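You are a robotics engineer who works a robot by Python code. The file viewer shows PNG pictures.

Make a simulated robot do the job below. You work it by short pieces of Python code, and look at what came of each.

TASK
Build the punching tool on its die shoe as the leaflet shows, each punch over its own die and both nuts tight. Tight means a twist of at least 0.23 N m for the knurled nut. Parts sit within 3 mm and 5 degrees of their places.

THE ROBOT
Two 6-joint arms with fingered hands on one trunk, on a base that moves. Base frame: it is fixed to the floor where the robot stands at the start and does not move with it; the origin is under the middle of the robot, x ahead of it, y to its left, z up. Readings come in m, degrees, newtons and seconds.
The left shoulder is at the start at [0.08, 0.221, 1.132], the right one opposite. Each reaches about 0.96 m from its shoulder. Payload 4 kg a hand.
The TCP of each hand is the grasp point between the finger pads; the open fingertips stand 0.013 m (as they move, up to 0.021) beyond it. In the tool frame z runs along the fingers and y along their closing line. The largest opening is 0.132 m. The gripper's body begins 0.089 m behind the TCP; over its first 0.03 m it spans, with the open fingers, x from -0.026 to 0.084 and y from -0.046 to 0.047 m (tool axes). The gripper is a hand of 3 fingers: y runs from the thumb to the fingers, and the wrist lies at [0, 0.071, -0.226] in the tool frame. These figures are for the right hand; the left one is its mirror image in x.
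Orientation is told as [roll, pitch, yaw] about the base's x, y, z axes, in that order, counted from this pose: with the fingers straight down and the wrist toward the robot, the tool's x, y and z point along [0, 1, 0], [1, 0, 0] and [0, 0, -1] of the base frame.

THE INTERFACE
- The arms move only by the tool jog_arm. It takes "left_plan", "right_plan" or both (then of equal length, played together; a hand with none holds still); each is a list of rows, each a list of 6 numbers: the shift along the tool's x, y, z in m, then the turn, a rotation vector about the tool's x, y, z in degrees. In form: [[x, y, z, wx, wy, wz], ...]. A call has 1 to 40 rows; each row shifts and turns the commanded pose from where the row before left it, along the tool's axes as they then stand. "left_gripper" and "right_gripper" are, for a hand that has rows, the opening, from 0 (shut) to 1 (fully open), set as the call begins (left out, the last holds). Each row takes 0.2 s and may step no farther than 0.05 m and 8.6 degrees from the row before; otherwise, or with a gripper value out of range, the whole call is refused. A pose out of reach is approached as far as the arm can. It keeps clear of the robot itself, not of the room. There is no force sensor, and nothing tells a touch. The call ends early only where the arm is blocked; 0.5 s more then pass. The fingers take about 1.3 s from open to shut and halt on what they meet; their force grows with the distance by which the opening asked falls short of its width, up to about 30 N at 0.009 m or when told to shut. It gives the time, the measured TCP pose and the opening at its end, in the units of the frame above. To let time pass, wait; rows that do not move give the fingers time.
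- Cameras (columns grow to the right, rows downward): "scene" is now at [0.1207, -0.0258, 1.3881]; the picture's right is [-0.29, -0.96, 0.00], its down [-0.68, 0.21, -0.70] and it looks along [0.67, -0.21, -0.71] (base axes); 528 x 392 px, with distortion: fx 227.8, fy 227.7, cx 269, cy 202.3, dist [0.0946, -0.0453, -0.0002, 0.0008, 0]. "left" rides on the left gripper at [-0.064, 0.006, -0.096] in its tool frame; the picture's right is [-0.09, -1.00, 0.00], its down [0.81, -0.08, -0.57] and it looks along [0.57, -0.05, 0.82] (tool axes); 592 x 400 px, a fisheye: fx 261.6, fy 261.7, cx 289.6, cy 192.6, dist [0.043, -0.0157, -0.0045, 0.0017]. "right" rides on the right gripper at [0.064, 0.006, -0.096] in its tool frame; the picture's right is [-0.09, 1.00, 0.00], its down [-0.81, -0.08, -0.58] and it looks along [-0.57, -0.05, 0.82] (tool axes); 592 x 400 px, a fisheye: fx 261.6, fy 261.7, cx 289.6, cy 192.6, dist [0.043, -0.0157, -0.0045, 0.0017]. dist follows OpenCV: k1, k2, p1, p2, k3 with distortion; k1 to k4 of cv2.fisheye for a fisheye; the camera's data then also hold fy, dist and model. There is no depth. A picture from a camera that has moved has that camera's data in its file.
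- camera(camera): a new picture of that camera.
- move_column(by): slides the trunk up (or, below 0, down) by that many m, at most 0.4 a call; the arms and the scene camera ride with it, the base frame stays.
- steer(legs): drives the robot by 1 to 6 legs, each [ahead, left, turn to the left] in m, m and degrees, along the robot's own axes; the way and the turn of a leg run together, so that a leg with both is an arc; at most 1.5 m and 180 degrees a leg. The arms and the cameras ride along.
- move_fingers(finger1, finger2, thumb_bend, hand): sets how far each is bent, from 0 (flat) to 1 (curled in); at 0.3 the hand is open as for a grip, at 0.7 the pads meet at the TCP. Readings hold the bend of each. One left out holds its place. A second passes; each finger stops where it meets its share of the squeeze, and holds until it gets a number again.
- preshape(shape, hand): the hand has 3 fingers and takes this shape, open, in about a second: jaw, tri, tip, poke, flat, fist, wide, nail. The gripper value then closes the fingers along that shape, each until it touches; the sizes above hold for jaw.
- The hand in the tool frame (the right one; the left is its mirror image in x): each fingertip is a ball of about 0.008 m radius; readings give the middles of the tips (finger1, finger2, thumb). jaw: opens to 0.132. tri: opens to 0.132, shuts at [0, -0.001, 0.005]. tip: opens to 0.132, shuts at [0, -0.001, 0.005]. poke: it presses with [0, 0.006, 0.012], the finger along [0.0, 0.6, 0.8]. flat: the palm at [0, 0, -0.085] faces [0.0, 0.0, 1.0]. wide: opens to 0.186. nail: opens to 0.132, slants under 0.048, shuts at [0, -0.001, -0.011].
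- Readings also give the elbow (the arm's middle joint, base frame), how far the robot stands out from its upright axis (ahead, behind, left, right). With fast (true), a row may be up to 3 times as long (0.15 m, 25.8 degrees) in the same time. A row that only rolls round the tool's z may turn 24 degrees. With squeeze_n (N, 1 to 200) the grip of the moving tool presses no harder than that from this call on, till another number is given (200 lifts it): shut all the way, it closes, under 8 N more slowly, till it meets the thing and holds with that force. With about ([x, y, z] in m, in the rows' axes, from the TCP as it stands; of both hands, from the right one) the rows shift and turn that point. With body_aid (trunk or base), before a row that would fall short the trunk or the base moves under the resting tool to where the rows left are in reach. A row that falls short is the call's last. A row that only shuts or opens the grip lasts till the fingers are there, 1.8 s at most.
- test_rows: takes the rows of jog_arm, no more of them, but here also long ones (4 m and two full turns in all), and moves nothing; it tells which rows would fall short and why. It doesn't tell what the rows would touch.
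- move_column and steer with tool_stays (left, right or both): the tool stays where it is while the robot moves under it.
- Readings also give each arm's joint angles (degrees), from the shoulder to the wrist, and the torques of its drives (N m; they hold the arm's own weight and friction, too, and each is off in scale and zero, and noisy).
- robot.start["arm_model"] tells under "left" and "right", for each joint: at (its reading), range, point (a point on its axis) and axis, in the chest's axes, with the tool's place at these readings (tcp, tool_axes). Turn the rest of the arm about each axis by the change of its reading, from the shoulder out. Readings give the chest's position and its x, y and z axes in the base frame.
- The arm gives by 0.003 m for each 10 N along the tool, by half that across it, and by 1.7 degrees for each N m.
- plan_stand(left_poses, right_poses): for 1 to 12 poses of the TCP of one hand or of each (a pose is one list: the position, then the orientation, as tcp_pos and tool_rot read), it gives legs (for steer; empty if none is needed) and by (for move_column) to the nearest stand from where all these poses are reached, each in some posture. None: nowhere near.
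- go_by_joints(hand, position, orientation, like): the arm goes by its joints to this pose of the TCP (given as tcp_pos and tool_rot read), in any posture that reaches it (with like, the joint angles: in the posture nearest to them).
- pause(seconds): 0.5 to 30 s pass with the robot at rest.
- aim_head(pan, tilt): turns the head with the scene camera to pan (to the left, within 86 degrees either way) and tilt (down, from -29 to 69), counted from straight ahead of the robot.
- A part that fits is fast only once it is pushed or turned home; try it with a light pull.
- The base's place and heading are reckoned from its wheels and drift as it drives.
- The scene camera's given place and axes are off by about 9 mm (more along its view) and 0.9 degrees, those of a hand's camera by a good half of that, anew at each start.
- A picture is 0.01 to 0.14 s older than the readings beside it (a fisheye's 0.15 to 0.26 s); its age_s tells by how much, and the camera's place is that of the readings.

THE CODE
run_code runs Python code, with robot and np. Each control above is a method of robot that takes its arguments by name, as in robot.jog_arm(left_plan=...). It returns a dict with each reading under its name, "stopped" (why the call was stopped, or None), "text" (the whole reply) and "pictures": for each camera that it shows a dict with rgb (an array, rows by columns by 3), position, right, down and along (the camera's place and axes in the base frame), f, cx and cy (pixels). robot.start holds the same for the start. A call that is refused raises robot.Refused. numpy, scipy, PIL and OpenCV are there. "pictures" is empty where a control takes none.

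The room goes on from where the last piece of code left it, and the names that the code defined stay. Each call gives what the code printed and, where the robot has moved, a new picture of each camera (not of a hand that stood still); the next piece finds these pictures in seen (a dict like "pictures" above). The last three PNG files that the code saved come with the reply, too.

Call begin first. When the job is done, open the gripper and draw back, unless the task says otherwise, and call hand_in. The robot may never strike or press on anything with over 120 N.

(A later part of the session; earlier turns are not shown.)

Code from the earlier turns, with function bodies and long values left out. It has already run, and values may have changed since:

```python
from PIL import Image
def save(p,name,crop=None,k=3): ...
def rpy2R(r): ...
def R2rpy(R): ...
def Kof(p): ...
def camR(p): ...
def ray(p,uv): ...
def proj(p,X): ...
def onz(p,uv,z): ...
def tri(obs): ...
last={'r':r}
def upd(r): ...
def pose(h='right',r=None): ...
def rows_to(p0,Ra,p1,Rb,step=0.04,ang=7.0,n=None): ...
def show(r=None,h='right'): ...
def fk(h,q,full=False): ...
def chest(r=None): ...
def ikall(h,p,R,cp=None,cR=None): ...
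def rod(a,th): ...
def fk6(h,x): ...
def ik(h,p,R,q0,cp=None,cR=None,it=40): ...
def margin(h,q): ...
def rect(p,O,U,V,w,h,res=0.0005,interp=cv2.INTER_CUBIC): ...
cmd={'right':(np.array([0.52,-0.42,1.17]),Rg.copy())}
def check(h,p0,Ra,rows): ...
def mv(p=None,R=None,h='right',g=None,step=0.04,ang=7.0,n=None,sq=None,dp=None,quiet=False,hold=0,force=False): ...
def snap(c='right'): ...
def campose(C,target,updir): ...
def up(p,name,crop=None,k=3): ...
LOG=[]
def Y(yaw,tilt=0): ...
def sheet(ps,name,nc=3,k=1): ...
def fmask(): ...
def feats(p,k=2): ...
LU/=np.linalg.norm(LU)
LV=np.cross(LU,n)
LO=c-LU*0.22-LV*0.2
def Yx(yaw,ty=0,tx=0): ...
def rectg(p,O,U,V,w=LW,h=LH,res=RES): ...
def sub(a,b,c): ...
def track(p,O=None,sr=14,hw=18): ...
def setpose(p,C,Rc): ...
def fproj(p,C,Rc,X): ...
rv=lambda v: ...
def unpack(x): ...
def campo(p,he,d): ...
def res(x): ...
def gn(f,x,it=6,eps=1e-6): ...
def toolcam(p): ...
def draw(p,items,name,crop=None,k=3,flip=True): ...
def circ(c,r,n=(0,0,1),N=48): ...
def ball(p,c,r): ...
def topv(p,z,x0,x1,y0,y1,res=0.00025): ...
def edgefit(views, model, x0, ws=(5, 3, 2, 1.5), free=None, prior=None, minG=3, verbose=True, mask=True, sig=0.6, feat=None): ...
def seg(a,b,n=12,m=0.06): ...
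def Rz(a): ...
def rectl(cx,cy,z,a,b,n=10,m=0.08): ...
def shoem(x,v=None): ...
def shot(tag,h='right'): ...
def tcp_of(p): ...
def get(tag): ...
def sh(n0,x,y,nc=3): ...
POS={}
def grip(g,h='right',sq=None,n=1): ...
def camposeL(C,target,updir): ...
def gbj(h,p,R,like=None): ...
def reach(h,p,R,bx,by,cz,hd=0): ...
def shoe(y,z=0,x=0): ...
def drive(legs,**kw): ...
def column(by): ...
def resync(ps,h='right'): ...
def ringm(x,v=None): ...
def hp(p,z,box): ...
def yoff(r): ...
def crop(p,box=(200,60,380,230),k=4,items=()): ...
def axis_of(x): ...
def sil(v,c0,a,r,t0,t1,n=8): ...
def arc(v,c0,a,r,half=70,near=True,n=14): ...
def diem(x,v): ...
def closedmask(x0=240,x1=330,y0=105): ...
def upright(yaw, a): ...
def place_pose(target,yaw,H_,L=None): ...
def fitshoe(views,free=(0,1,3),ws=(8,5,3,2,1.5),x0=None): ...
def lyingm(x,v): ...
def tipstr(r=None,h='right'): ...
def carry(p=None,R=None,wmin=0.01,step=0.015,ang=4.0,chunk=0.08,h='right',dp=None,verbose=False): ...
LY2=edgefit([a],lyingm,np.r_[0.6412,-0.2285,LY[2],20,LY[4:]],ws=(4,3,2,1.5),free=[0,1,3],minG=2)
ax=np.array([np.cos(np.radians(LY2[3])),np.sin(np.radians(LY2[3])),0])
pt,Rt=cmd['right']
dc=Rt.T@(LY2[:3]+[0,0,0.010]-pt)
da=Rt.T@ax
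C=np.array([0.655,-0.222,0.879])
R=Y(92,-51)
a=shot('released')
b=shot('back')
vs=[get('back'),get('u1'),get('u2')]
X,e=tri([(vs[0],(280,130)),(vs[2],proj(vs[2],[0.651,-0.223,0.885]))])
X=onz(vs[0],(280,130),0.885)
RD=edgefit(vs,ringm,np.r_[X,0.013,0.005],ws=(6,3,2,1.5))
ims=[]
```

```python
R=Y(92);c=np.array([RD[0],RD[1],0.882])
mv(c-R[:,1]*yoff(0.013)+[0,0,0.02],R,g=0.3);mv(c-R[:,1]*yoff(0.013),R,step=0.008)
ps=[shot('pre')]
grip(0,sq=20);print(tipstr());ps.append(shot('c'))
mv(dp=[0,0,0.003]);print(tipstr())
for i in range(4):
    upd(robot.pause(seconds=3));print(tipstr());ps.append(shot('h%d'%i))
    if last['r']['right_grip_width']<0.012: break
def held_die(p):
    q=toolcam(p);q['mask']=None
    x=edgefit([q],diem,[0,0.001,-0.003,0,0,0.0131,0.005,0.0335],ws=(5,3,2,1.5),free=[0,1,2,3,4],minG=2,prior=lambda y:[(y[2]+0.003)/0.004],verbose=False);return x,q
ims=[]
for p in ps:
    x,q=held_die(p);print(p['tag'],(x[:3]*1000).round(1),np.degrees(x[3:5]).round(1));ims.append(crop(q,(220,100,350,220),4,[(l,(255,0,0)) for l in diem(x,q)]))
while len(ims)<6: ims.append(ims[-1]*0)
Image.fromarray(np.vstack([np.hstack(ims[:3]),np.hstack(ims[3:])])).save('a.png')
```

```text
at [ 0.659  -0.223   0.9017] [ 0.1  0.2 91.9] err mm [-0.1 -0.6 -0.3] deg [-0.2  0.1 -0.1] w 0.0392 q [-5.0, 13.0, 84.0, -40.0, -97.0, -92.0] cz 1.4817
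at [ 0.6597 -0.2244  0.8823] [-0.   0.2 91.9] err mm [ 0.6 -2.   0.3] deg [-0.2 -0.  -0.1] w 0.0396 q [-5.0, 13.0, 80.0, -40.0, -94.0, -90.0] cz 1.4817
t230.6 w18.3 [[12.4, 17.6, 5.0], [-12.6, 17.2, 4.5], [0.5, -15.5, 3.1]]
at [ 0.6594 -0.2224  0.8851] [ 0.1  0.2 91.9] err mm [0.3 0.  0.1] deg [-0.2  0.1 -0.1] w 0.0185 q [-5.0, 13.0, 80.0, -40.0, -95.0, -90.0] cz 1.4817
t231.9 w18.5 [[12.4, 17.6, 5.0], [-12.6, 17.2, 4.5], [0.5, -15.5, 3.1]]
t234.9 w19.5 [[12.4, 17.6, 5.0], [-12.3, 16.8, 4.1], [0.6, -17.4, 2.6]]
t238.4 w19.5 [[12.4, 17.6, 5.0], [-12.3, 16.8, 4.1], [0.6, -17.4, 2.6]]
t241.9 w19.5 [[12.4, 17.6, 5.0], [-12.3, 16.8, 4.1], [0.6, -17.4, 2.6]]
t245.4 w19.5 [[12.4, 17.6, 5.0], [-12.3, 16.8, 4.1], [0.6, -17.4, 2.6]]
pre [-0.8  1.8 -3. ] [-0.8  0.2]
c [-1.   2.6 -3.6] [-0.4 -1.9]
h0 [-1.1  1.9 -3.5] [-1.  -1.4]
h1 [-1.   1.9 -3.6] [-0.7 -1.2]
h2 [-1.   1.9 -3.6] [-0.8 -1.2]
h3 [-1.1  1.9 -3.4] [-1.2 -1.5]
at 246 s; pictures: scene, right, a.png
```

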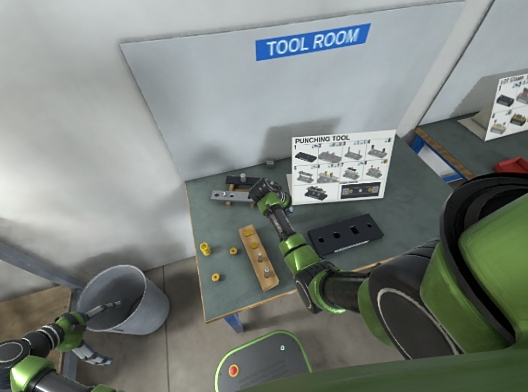

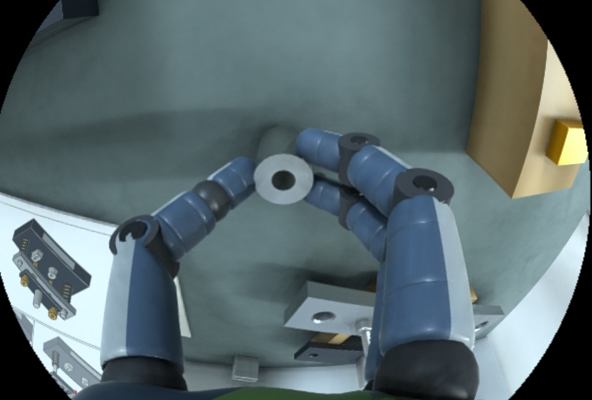

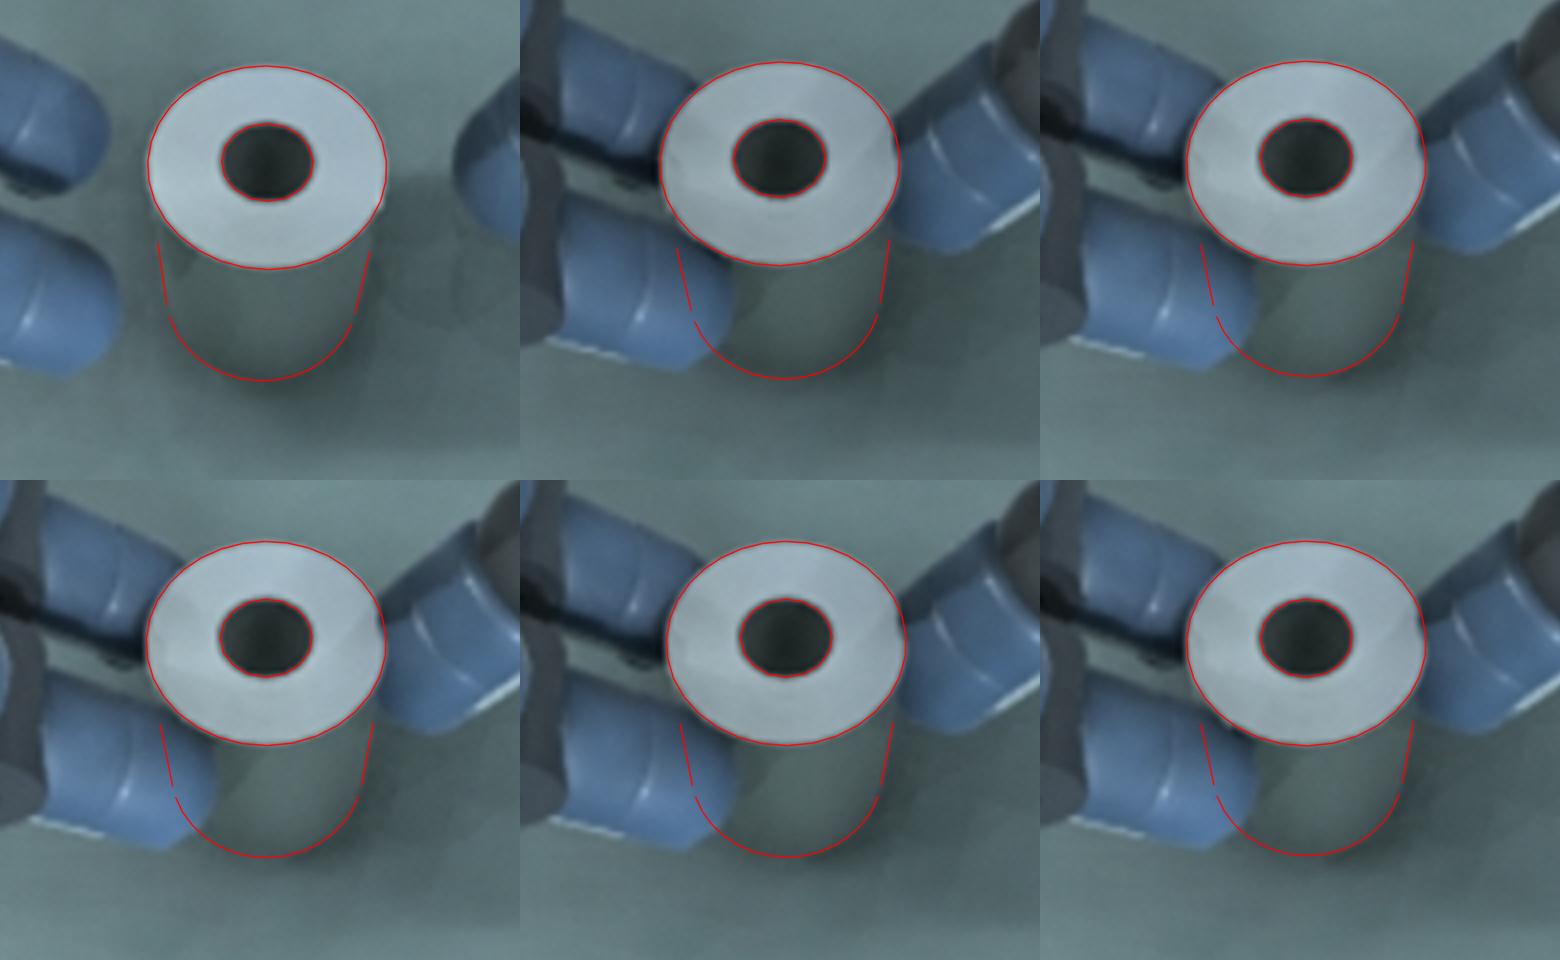

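```python
def held_from(x,L): return dict(c=x[:3].copy(),a=axis_of(x[3:5]),L=L)
HELD=dict(c=np.array([-0.001,0.0019,-0.0033]),a=axis_of(np.radians([-0.2,-1.4])),L=0.035)
carry(dp=[0,0,0.04],step=0.008,verbose=True)
p,R=place_pose(shoe(0.04,0.010),92,HELD);carry(p,R,step=0.01,verbose=True)
b=shot('rd_lo');b['mask']=closedmask(y0=100)
xb=fitshoe([b]);x,q=held_die(b);print((x[:3]*1000).round(1),np.degrees(x[3:5]).round(1))
pt,Rt=tcp_of(b);bot=pt+Rt@(x[:3]+axis_of(x[3:5])*0.035)
def shoe_(xs,y,z=0,x=0): return xs[:3]+Rz(xs[3])@np.array([x,y,z])
print('bottom - pocket',(bot-shoe_(xb,0.04))*1000)
draw(b,[(l,(255,0,0)) for l in shoem(xb)]+[(circ(bot,0.013),(0,255,0))],'a.png',(120,30,460,230),4)
```

```text
at [ 0.6602 -0.2237  0.9232] [-0.   0.2 91.9] err mm [ 1.1 -1.3 -1.8] deg [-0.2 -0.  -0.1] w 0.0183 q [-5.0, 14.0, 87.0, -41.0, -100.0, -95.0] cz 1.4817
   t247.6 w18.3 [[12.2, 15.9, 5.4], [-11.9, 16.3, 4.3], [0.2, -17.6, 4.2]]
   t247.6 w18.3 [[12.2, 15.9, 5.4], [-11.9, 16.3, 4.3], [0.2, -17.6, 4.2]]
   t249.5 w18.4 [[12.2, 15.9, 5.4], [-11.9, 16.3, 4.3], [0.2, -17.6, 4.2]]
   t251.5 w18.3 [[12.2, 15.9, 5.4], [-11.9, 16.3, 4.3], [0.2, -17.6, 4.2]]
   t253.3 w18.3 [[12.2, 15.9, 5.4], [-11.9, 16.3, 4.3], [0.2, -17.6, 4.2]]
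at [ 0.512  -0.4133  0.9224] [ 0.3 -1.1 92. ] err mm [1.6 0.  0. ] deg [-0.3  0.1  0. ] w 0.0179 q [26.0, -4.0, 107.0, -34.0, -84.0, -121.0] cz 1.4819
   t255.2 w17.9 [[12.2, 15.9, 5.4], [-11.9, 16.3, 4.3], [0.2, -17.6, 4.2]]
   t255.2 w17.9 [[12.2, 15.9, 5.4], [-11.9, 16.3, 4.3], [0.2, -17.6, 4.2]]
edgefit n 98 med|r| 0.27
shoe [ 0.5099 -0.4519  0.8807 -2.2934]
[-0.6  1.7 -3.8] [-1.7 -0.7]
bottom - pocket [ 2.5287  0.7151 10.4166]
at 256 s; pictures: scene, right, a.png
```

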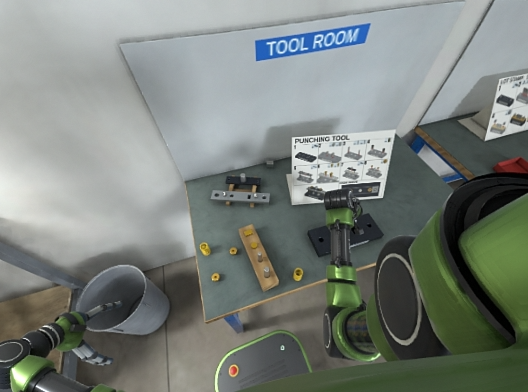

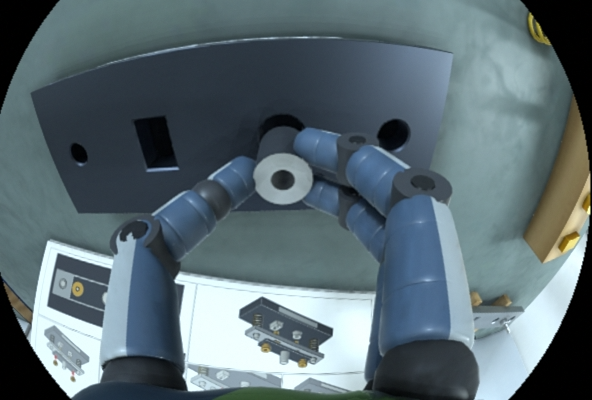

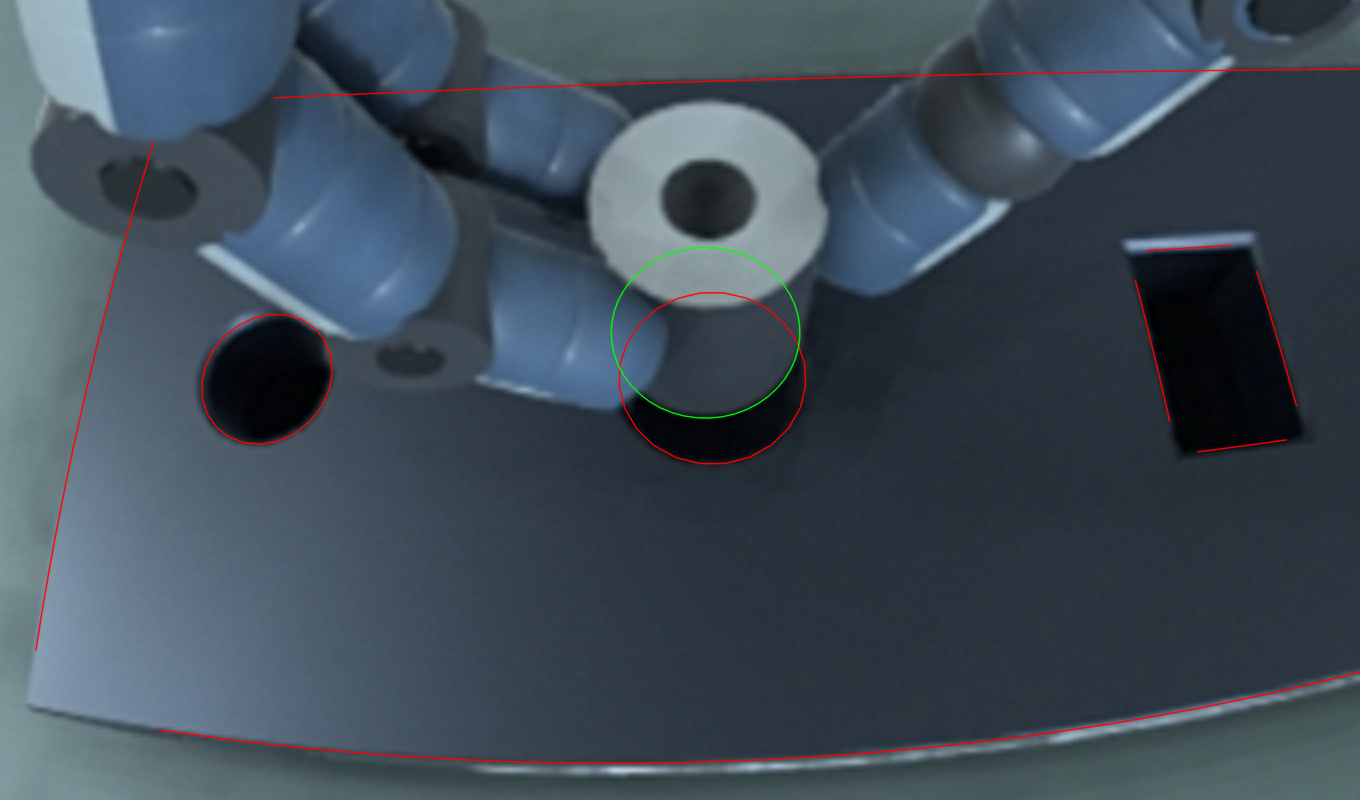

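```python
mv(dp=[-0.0016,-0.0006,-0.007],step=0.004)
ps=[shot('i0')]
for i in range(4):
    mv(dp=[0,0,-0.005],step=0.0025);p=shot('i%d'%(i+1));ps.append(p);x,q=held_die(p)
    print('  ',tipstr(),(x[:3]*1000).round(1),np.degrees(x[3:5]).round(1),p['tq'])
    if x[2]<-0.0055 or tcp_of(p)[0][2]-cmd['right'][0][2]>0.002: break
ims=[crop(v,(220,90,350,220),4) for v in ps]
while len(ims)<6: ims.append(ims[-1]*0)
Image.fromarray(np.vstack([np.hstack(ims[:3]),np.hstack(ims[3:])])).save('a.png')
```

```text
at [ 0.5108 -0.4146  0.9149] [ 0.4 -1.1 91.9] err mm [ 2.  -0.7 -0.5] deg [-0.3  0.2 -0.1] w 0.0178 q [26.0, -4.0, 106.0, -34.0, -83.0, -120.0] cz 1.4819
at [ 0.51   -0.4142  0.9107] [ 0.3 -1.  92. ] err mm [ 1.2 -0.3  0.3] deg [-0.4  0.1  0. ] w 0.0178 q [26.0, -4.0, 106.0, -34.0, -83.0, -120.0] cz 1.4819
   t258.4 w17.8 [[12.2, 15.9, 5.4], [-11.9, 16.3, 4.3], [0.2, -17.6, 4.2]] [-0.7  1.8 -3.7] [-1.8 -0.9] [-0.89  9.59 -0.52  7.41 -0.56  0.08  0.11]
at [ 0.5103 -0.4129  0.9054] [ 0.4 -1.1 92. ] err mm [1.5 1.  0. ] deg [-0.3  0.2  0. ] w 0.0178 q [26.0, -4.0, 105.0, -34.0, -82.0, -119.0] cz 1.4819
   t259.9 w17.8 [[12.2, 15.9, 5.4], [-11.9, 16.3, 4.3], [0.2, -17.6, 4.2]] [-1.1  1.7 -3.1] [-3.4 -2.2] [-0.85  9.71 -0.74  7.45 -0.58  0.11  0.12]
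at [ 0.5104 -0.413   0.9001] [ 0.3 -1.2 91.9] err mm [ 1.6  0.9 -0.3] deg [-0.2  0.1 -0.1] w 0.0178 q [26.0, -4.0, 104.0, -34.0, -81.0, -119.0] cz 1.4819
   t261.3 w17.8 [[12.2, 15.9, 5.4], [-11.9, 16.3, 4.3], [0.2, -17.6, 4.2]] [-1.5  1.7 -2.4] [-4.4 -2.8] [-0.61  9.61 -0.66  7.47 -0.55  0.1   0.12]
at [ 0.5094 -0.4122  0.8948] [ 0.3 -1.2 92. ] err mm [ 0.6  1.7 -0.6] deg [-0.2  0.1  0. ] w 0.0178 q [26.0, -4.0, 103.0, -34.0, -81.0, -118.0] cz 1.4819
   t262.7 w17.8 [[12.2, 15.9, 5.4], [-11.9, 16.3, 4.3], [0.2, -17.6, 4.2]] [-1.9  1.6 -1.9] [-5.7 -3.3] [-0.81  9.44 -0.82  7.53 -0.56  0.07  0.15]
at 263 s; pictures: scene, right, a.png
```

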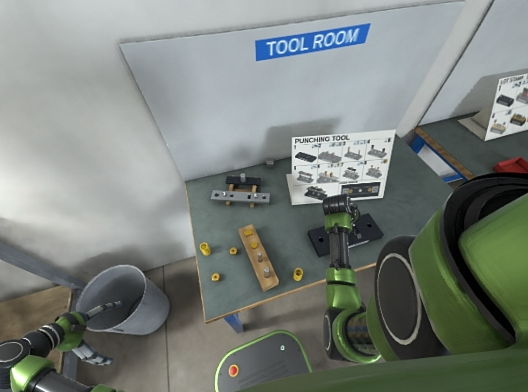

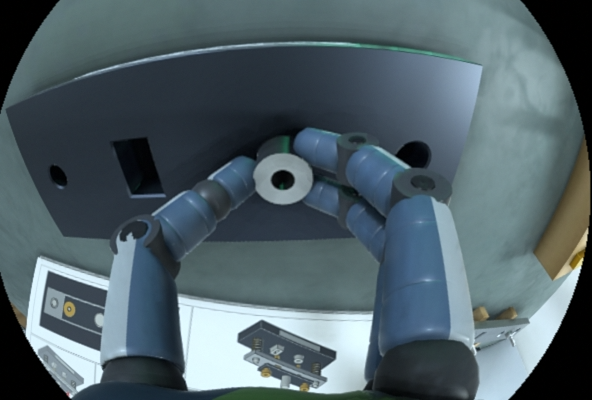

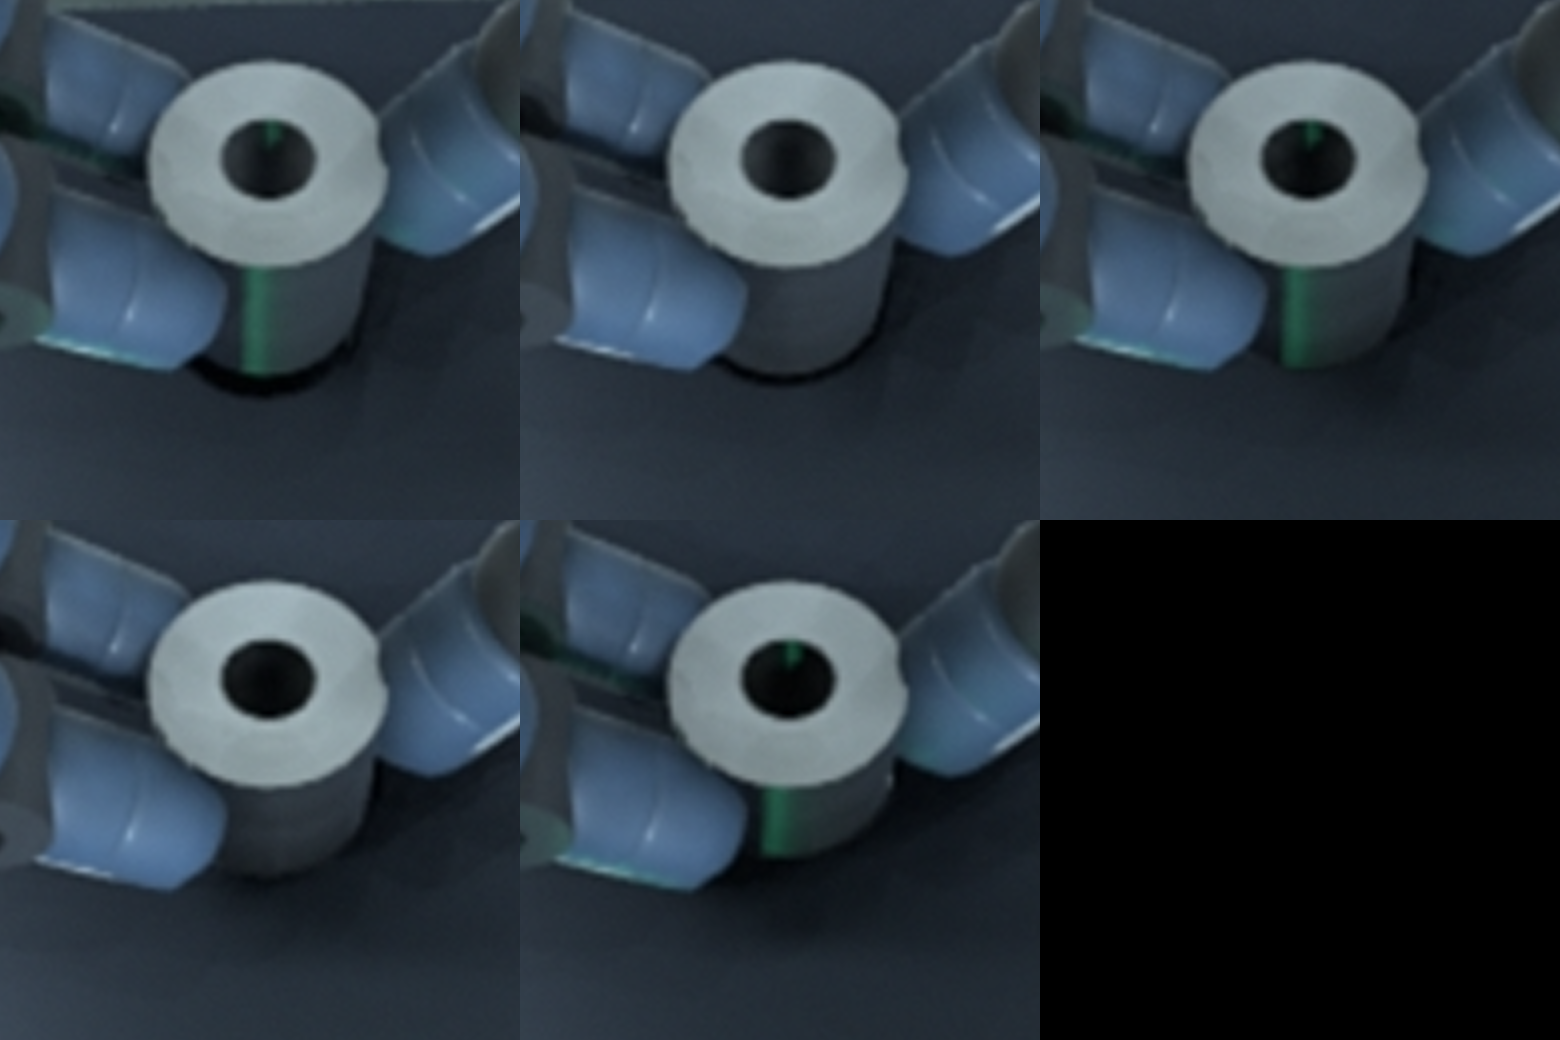

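```python
mv(dp=[0,0,-0.001]);grip(0.2);grip(0.34);a=shot('rel')
mv(dp=[0,0,0.03],step=0.015);mv(shoe(0.04,0.06,-0.02),Y(92,-35));b=shot('side')
for v in (a,b): v['mask']=None
x=edgefit([a,b],ringm,np.r_[shoe(0.04,0.012),0.0131,0.005],ws=(8,5,3,2,1.5),free=[0,1,2]);print(x,(x[:3]-shoe(0.04))*1000)
Image.fromarray(np.hstack([crop(v,(200,60,380,220),4,[(l,(255,0,0)) for l in ringm(x)]) for v in (a,b)])).save('a.png')
```

```text
at [ 0.5093 -0.4121  0.8943] [ 0.3 -1.2 92. ] err mm [ 0.5  1.8 -0.1] deg [-0.2  0.1  0. ] w 0.0178 q [26.0, -4.0, 103.0, -34.0, -81.0, -118.0] cz 1.4819
at [ 0.5098 -0.4129  0.924 ] [ 0.2 -1.5 92. ] err mm [ 1.   1.  -0.4] deg [0.1 0.  0. ] w 0.0447 q [26.0, -4.0, 108.0, -33.0, -85.0, -121.0] cz 1.4819
at [ 0.4925 -0.4095  0.9413] [-34.9   0.1  92. ] err mm [1.1 1.2 0.6] deg [-0.1  0.1 -0. ] w 0.0447 q [42.0, -24.0, 120.0, -13.0, -47.0, -116.0] cz 1.4825
edgefit n 96 med|r| 0.41
[ 0.5116 -0.4115  0.8949  0.0131  0.005 ] [ 0.2269 -0.0021 14.2098]
at 270 s; pictures: scene, right, a.png
```

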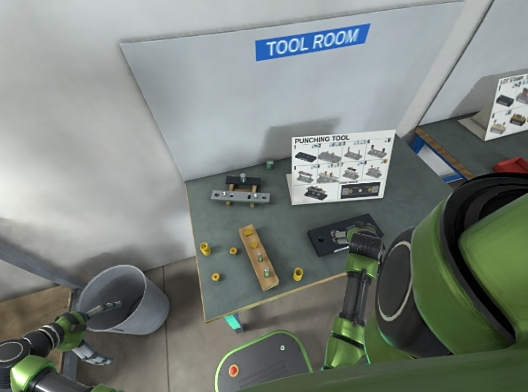

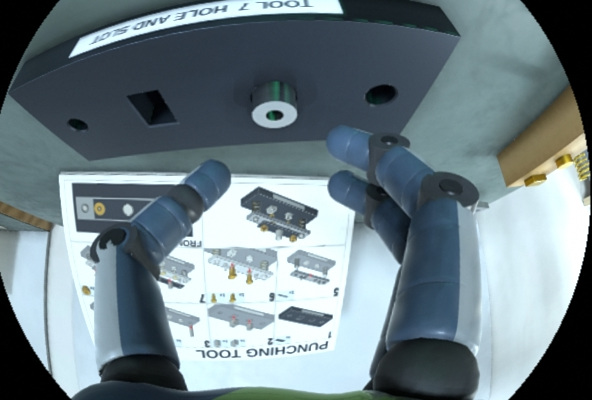

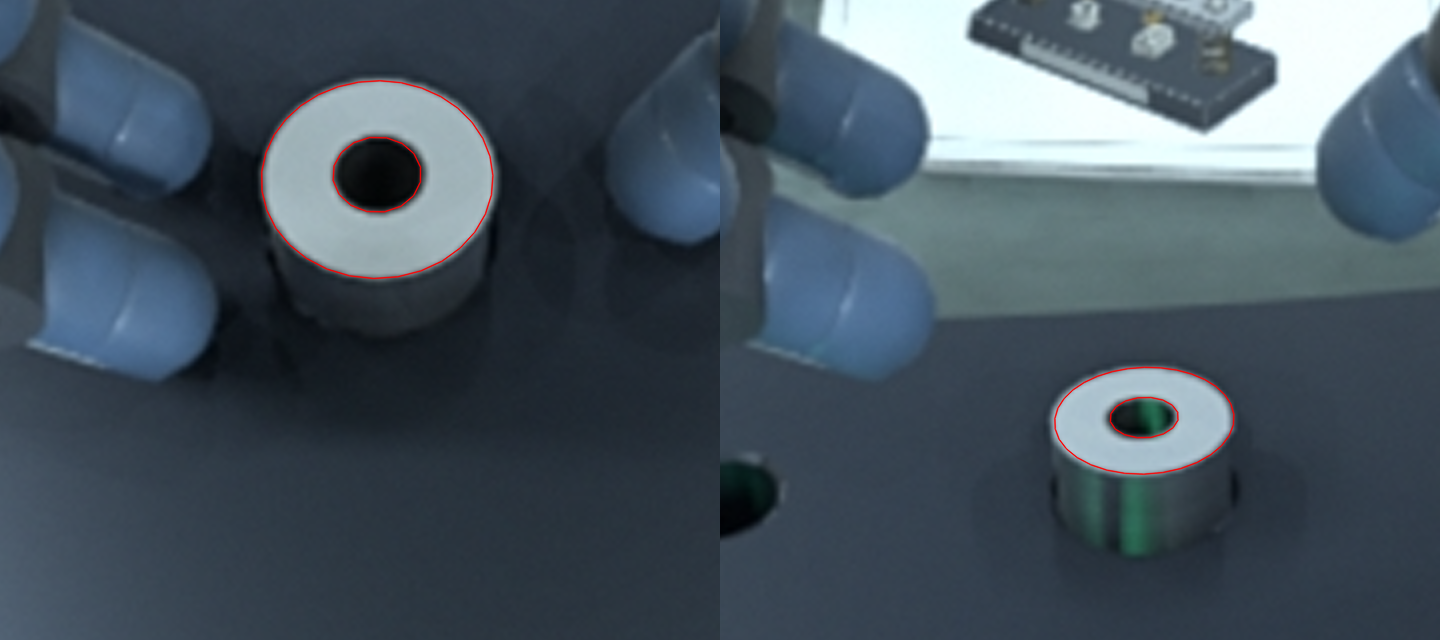

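```python
def press(c,R,over=0.005,tipz=0.0105,h='right'):
    c=np.array(c,float)
    mv(c+[0,0,tipz+0.012],R,h=h,g=0.0,sq=10,hold=3,quiet=True);mv(c+[0,0,tipz+0.002],R,h=h,step=0.004,quiet=True)
    z=tipz+0.002
    while z>tipz-over+1e-6:
        z-=0.002;r=mv(c+[0,0,z],R,h=h,quiet=True);p=shot('press',h)
        print('  cmd %.1f  act %.1f'%((z-tipz)*1000,(tcp_of(p)[0][2]-c[2]-tipz)*1000),p['tq'],tipstr(h=h))
    mv(c+[0,0,tipz+0.02],R,h=h,step=0.01,quiet=True)
mv(shoe(0.04,0.06),Y(92))
press(x[:3],Y(92),0.006)
mv(shoe(0.04,0.06,-0.02),Y(92,-35),g=0.34,sq=20);c_=shot('side2');c_['mask']=None
for v in (b,c_):
    xs=fitshoe([v],free=(0,1,2,3),ws=(3,2,1.5));xx=edgefit([v],ringm,x,ws=(3,2,1.5),free=[1,2],prior=None);print((xx[:3]-shoe_(xs,0.04))*1000)
Image.fromarray(np.hstack([crop(v,(220,60,340,160),6) for v in (b,c_)])).save('a.png')
```

```text
at [ 0.5119 -0.411   0.9401] [ 0.1 -0.3 92.2] err mm [ 0.6  0.5 -0.6] deg [0.3 0.1 0.2] w 0.0447 q [25.0, -4.0, 110.0, -35.0, -86.0, -121.0] cz 1.4805
  cmd 0.0  act 1.5 [-1.    8.26 -0.61  5.28 -0.11  0.34  0.31] t274.8 w0.1 [[12.2, 2.7, 4.4], [-11.9, 5.2, 3.9], [0.4, -2.4, 1.8]]
  cmd -2.0  act 1.4 [-0.62  5.87 -0.82  4.21 -0.18  0.05  0.23] t275.7 w0.1 [[12.2, 2.7, 4.4], [-11.9, 5.2, 3.9], [0.4, -2.4, 1.8]]
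  cmd -4.0  act 1.0 [-0.57  3.41 -0.75  2.45  0.17 -0.05  0.19] t276.8 w0.1 [[12.2, 2.7, 4.4], [-11.9, 5.2, 3.9], [0.4, -2.4, 1.8]]
  cmd -6.0  act 0.8 [-0.69  1.6  -0.68  1.05  0.47 -0.08  0.21] t277.8 w0.1 [[12.2, 2.7, 4.4], [-11.9, 5.2, 3.9], [0.4, -2.4, 1.8]]
at [ 0.494  -0.4079  0.9398] [-34.8   0.1  91.9] err mm [ 2.6  2.8 -0.9] deg [-0.1  0.2 -0.1] w 0.044 q [41.0, -23.0, 120.0, -13.0, -47.0, -116.0] cz 1.4824
edgefit n 154 med|r| 0.25
shoe [ 0.5089 -0.4509  0.8812 -2.4536]
edgefit n 48 med|r| 0.17
[ 1.01   -0.0445 13.6141]
edgefit n 152 med|r| 0.25
shoe [ 0.5085 -0.4516  0.8815 -2.4346]
edgefit n 48 med|r| 0.21
[ 1.3871 -0.0121 13.2982]
at 281 s; pictures: scene, a.png
```

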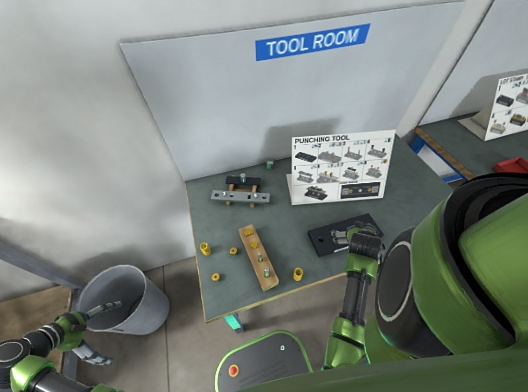

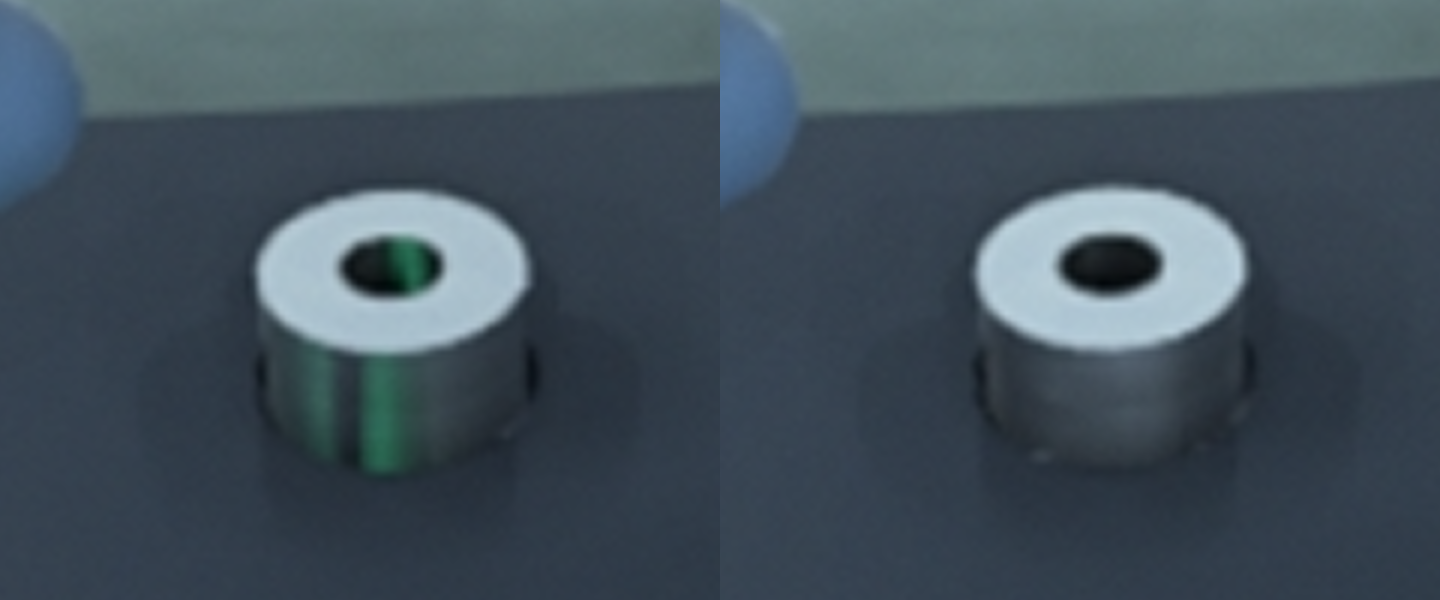

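```python
mv([0.52,-0.35,1.02],Y(95,-10))
for nm,(u,v) in dict(TL=(81,37),BL=(81,415)).items(): print(nm,LO+LU*u*0.0008+LV*v*0.0008)
a5,a4,a3=get('sv5'),get('sv4'),get('sv3')
n1=[i for i,p in enumerate(LOG) if p['tag']=='sv0'][0]
print('stand corner',tri([sh(n1,1608,665),sh(n1,1094,646),sh(n1,540,618)]))
print('wall',[onz(a5,(591-u,399-v),0.85) for u,v in ((190,228),(300,220),(400,214))])
def boxm(x,v):
    R=Rz(x[3]);ls=rectl(0,0,0,x[4],x[5],8,0.1)
    return [l@R.T+x[:3] for l in ls]
Q=POS['qdie'].copy()
for hd in (0,15,25):
  for cz in (1.25,1.3,1.35,1.4):
    print(hd,cz,[(t,reach('right',[1.005,-0.3065,0.882],Y(90,t),0.113,0.031,cz,hd)) for t in (-20,-25,-35)])
```

```text
at [ 0.5208 -0.3491  1.0208] [-10.1   0.2  94.7] err mm [0.8 0.9 0.8] deg [-0.2 -0.1 -0.3] w 0.0443 q [18.0, -8.0, 128.0, -33.0, -93.0, -119.0] cz 1.4812
TL [ 0.8687 -0.3552  1.1114]
BL [ 0.7226 -0.3161  0.8495]
stand corner (array([ 0.91  , -0.3616,  0.8527]), [0.2, 0.6, 0.4])
wall [array([ 1.0359, -0.0285,  0.85  ]), array([ 1.0344, -0.2086,  0.85  ]), array([ 1.0262, -0.3737,  0.85  ])]
0 1.25 [(-20, None), (-25, None), (-35, (28, [4, 60, 30, -44, -62, -70], 1.1))]
0 1.3 [(-20, None), (-25, None), (-35, None)]
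0 1.35 [(-20, None), (-25, None), (-35, None)]
0 1.4 [(-20, None), (-25, None), (-35, None)]
15 1.25 [(-20, (34, [21, 60, 36, -39, -76, -86], 1.1)), (-25, (40, [21, 54, 46, -39, -75, -85], 1.06)), (-35, (44, [22, 46, 59, -39, -71, -82], 1.02))]
15 1.3 [(-20, (21, [21, 62, 23, -42, -67, -78], 1.16)), (-25, (36, [21, 54, 38, -41, -69, -80], 1.11)), (-35, (50, [22, 45, 52, -41, -65, -77], 1.06))]
15 1.35 [(-20, None), (-25, (17, [21, 59, 19, -45, -58, -69], 1.19)), (-35, (40, [22, 46, 42, -44, -58, -70], 1.12))]
15 1.4 [(-20, None), (-25, None), (-35, (21, [22, 51, 23, -52, -49, -57], 1.2))]
25 1.25 [(-20, (35, [34, 52, 52, -37, -80, -93], 1.05)), (-25, (37, [34, 48, 59, -37, -78, -91], 1.03)), (-35, (43, [34, 40, 69, -36, -72, -87], 0.99))]
25 1.3 [(-20, (41, [34, 51, 45, -38, -74, -88], 1.09)), (-25, (43, [34, 46, 53, -38, -72, -87], 1.07)), (-35, (48, [34, 39, 63, -38, -67, -82], 1.03))]
25 1.35 [(-20, (32, [34, 52, 34, -41, -67, -81], 1.15)), (-25, (42, [34, 47, 44, -40, -66, -81], 1.12)), (-35, (53, [34, 39, 55, -40, -60, -77], 1.08))]
25 1.4 [(-20, None), (-25, (26, [34, 50, 28, -45, -57, -72], 1.19)), (-35, (42, [34, 40, 44, -45, -53, -69], 1.14))]
at 283 s; pictures: scene, right
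```

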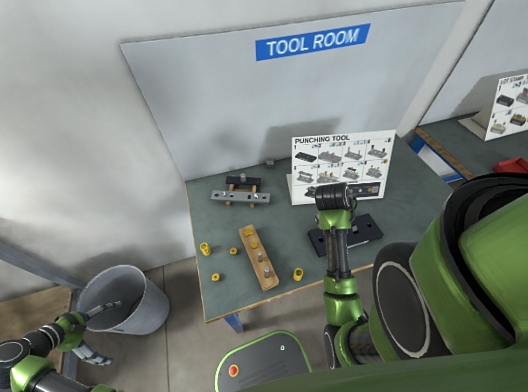

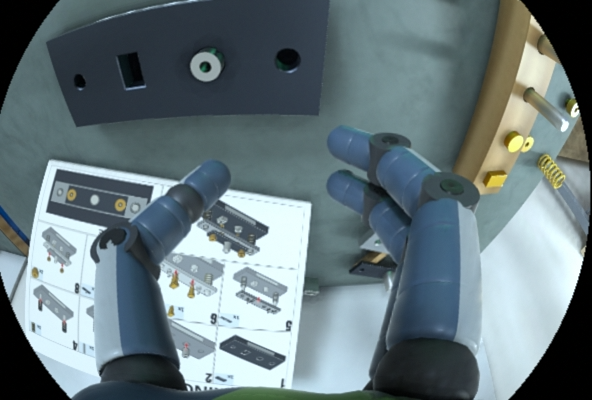

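```python
mv([0.56,-0.38,1.05],Y(80,-20))
drive([[0,0,25]])
ps=[shot('sync')];resync(ps)
mv([0.80,-0.20,1.08],Y(100,-25))
column(-0.12)
n0=len(LOG)
shot('q0')
mv([0.93,-0.25,0.98],Y(95,-25),g=0.4);shot('q1')
sheet(LOG[n0:],'a.png',2,1.3)
```

```text
at [ 0.5627 -0.3804  1.0491] [-19.6   0.   79.9] err mm [ 2.7 -0.4 -0.9] deg [ 0.1  0.4 -0.1] w 0.0443 q [19.0, -3.0, 126.0, -37.0, -96.0, -105.0] cz 1.4812
base [0.1064 0.0292 0.1   ] -> [ 0.1081  0.0312 24.8   ] None
right resid [ 1.9  0.3 -0.5]
left resid [ 4.8 -2.3 -0.7]
resync [ 1.6  1.1 -0.8] [-0.13  0.22  0.16]
at [ 0.7997 -0.2001  1.0821] [-24.7   0.2  99.9] err mm [-0.3 -0.1  2.1] deg [-0.2  0.3 -0.1] w 0.0443 q [26.0, 12.0, 113.0, -35.0, -92.0, -104.0] cz 1.481
right resid [ 0.3  0.1 -0.3]
left resid [ 6.5 -2.4  1.3]
[0.1113, 0.0308, 1.361] None
at [ 0.9289 -0.2488  0.9814] [-24.9  -0.1  94.8] err mm [-1.1  1.2  1.4] deg [ 0.1  0.1 -0.2] w 0.0524 q [30.0, 32.0, 85.0, -35.0, -86.0, -98.0] cz 1.3612
at 292 s; pictures: scene, right, left, a.png
```

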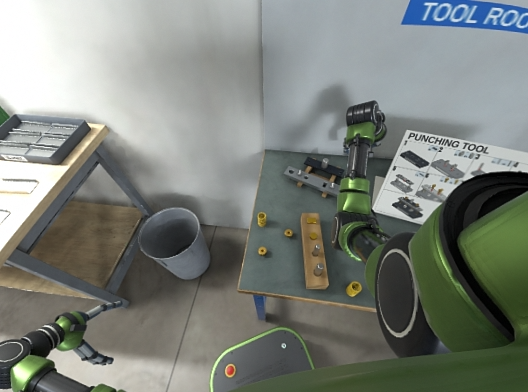

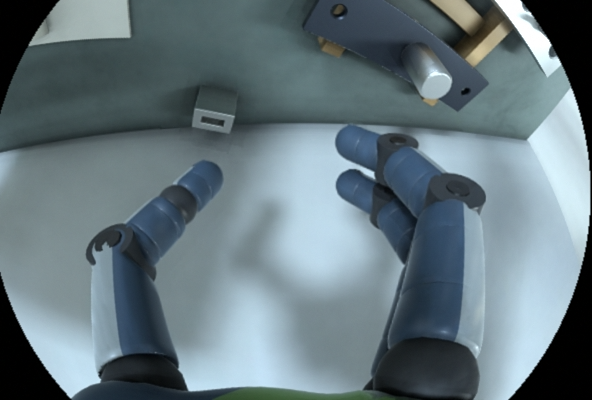

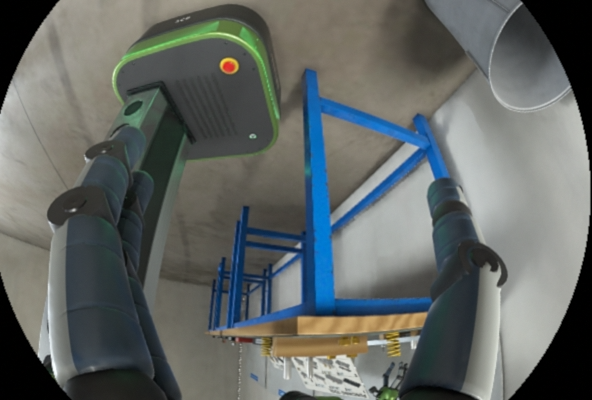

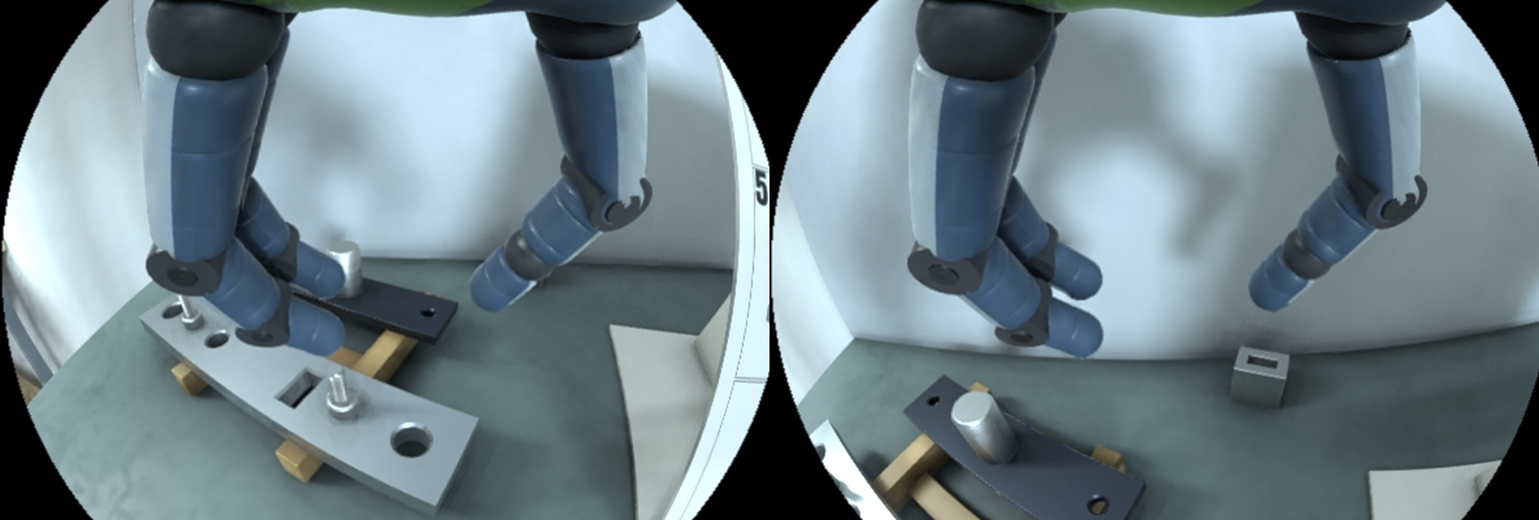

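```python
a=get('q1')
mv([0.965,-0.295,0.935],Y(90,-25),step=0.02);b=shot('q2')
for v in (a,b): v['mask']=None
X=onz(a,(213,121),0.885);print(X)
def qm(x,v):
    R=Rz(x[3]);ls=rectl(0,0,0,x[4],x[5],8,0.1)+rectl(0,0,0,x[6],x[7],5,0.2)
    return [l@R.T+x[:3] for l in ls]
QD=edgefit([a,b],qm,np.r_[X,-5,0.021,0.033,0.008,0.02],ws=(4,3,2,1.5),free=[0,1,3,4,5,6,7]);print(QD)
QD2=edgefit([a,b],qm,QD,ws=(2,1.5));print(QD2)
print([onz(a,uv,0.85) for uv in ((150,130),(260,123),(320,123))])
ims=[]
for p in (a,b):
    u=proj(p,QD[:3]).astype(int);ims.append(draw(p,[(l,(255,0,0)) for l in qm(QD,p)]+[(seg([1.035,-0.36,0.85],[1.035,-0.25,0.85]),(0,255,0))],None,(u[0]-60,u[1]-70,u[0]+60,u[1]+40),6))
Image.fromarray(np.hstack(ims)).save('a.png')
```

```text
at [ 0.9636 -0.2936  0.9348] [-24.9   0.3  90. ] err mm [-1.4  1.4 -0.2] deg [-0.3  0.1 -0. ] w 0.0524 q [33.0, 37.0, 68.0, -37.0, -78.0, -90.0] cz 1.361
[ 0.987  -0.3045  0.885 ]
edgefit n 104 med|r| 0.38
[  0.9859  -0.3054   0.885  -21.1244   0.023    0.0342   0.0078   0.0203]
edgefit n 104 med|r| 0.2
[  0.9896  -0.3062   0.8814 -21.3457   0.0238   0.0354   0.008    0.0206]
[array([ 1.0243, -0.3925,  0.85  ]), array([ 1.0281, -0.2683,  0.85  ]), array([ 1.0312, -0.2051,  0.85  ])]
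at 295 s; pictures: scene, right, a.png
```

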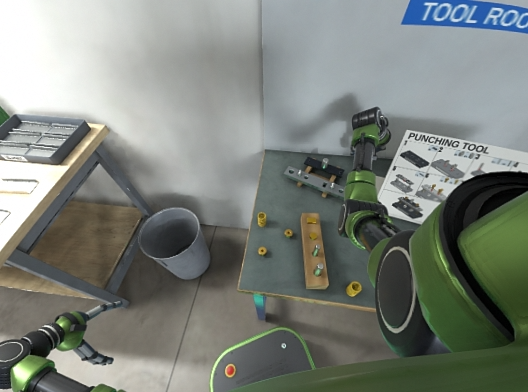

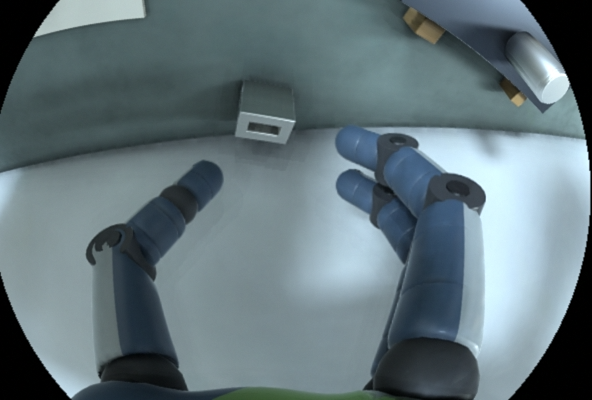

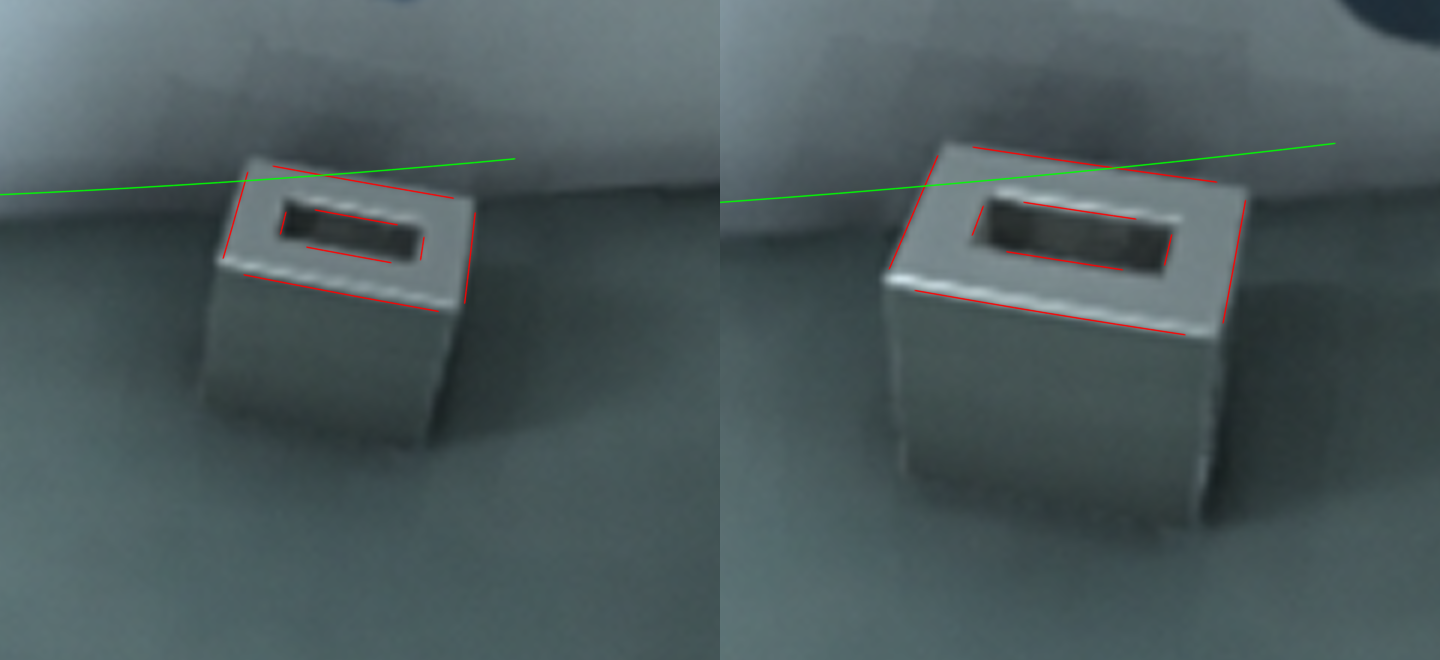

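```python
q=toolcam(b)
def onx(q,uv,x):
    d=ray(q,uv);o=q['position'];return o+d*(x-o[0])/d[0]
K={}
for nm,uv,xx in (('pip',(458,188),0.023),('dip',(396,141),0.021),('pipout',(486,200),0.020),('mcp',(425,370),0.02),('mcpout',(478,360),0.014)):
    K[nm]=onx(q,uv,xx);print(nm,K[nm])
for t in (-25,-30,-35):
    R=Y(69,t);c=np.array([0.987,-0.3055,0.872])-R[:,2]*0.0045
    pts=[c+R@np.array([-0.024,K[k][1]+d,K[k][2]]) for k,d in (('pipout',0),('dip',0.008),('mcpout',0))]
    print(t,[round(p[0],4) for p in pts],(c+R@[-0.012,0.032,0.005])[0]+0.008,reach('right',c,R,0.1113,0.0308,1.361,24.8))
```

```text
pip [ 0.023   0.0504 -0.0511]
dip [ 0.021   0.0448 -0.0181]
pipout [ 0.02    0.0596 -0.0536]
mcp [ 0.02    0.0264 -0.0905]
mcpout [ 0.014   0.0395 -0.0903]
-25 [np.float64(1.0057), np.float64(1.0173), np.float64(0.9841)] 1.0168183829782833 (31, [31, 51, 33, -46, -77, -58], 1.16)
-30 [np.float64(1.0006), np.float64(1.0148), np.float64(0.9763)] 1.0164032218819439 (38, [30, 46, 41, -48, -77, -56], 1.13)
-35 [np.float64(0.9956), np.float64(1.0122), np.float64(0.9687)] 1.0159124460309688 (40, [30, 41, 47, -50, -75, -53], 1.11)
at 295 s; pictures: none, as the robot has not moved
```

```python
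R=Y(68.8,-28);M=np.array([0.9868,-0.3055,0.873]);c=M-R[:,2]*0.0045+R[:,1]*0.0006
mv(c+[-0.01,0,0.05],R,g=0.36,step=0.02,ang=5);mv(c+[0,0,0.02],R,step=0.01)
a=shot('q3');a['mask']=None
x=edgefit([get('q1'),get('q2'),a],qm,QD,ws=(4,3,2,1.5));print(x)
x1=edgefit([a],qm,QD,ws=(4,3,2,1.5),free=[0,1,3]);print(x1)
draw(a,[(l,(255,0,0)) for l in qm(x1,a)],'a.png',(150,60,450,260),4)
```

```text
at [ 0.9736 -0.3048  0.9273] [-28.1   0.2  68.8] err mm [-1.4 -0.6  0.3] deg [-0.2 -0.   0. ] w 0.0473 q [31.0, 43.0, 56.0, -46.0, -86.0, -66.0] cz 1.361
at [ 0.9847 -0.3027  0.8985] [-27.9   0.1  68.7] err mm [-0.3  1.5  1.5] deg [-0.1  0.1 -0.1] w 0.0473 q [30.0, 45.0, 46.0, -47.0, -81.0, -61.0] cz 1.361
edgefit n 151 med|r| 0.36
[  0.9874  -0.3056   0.8842 -21.3616   0.0238   0.0349   0.0073   0.0207]
edgefit n 52 med|r| 0.27
[  0.987   -0.3052   0.885  -22.2838   0.023    0.0342   0.0078   0.0203]
at 298 s; pictures: scene, right, a.png
```

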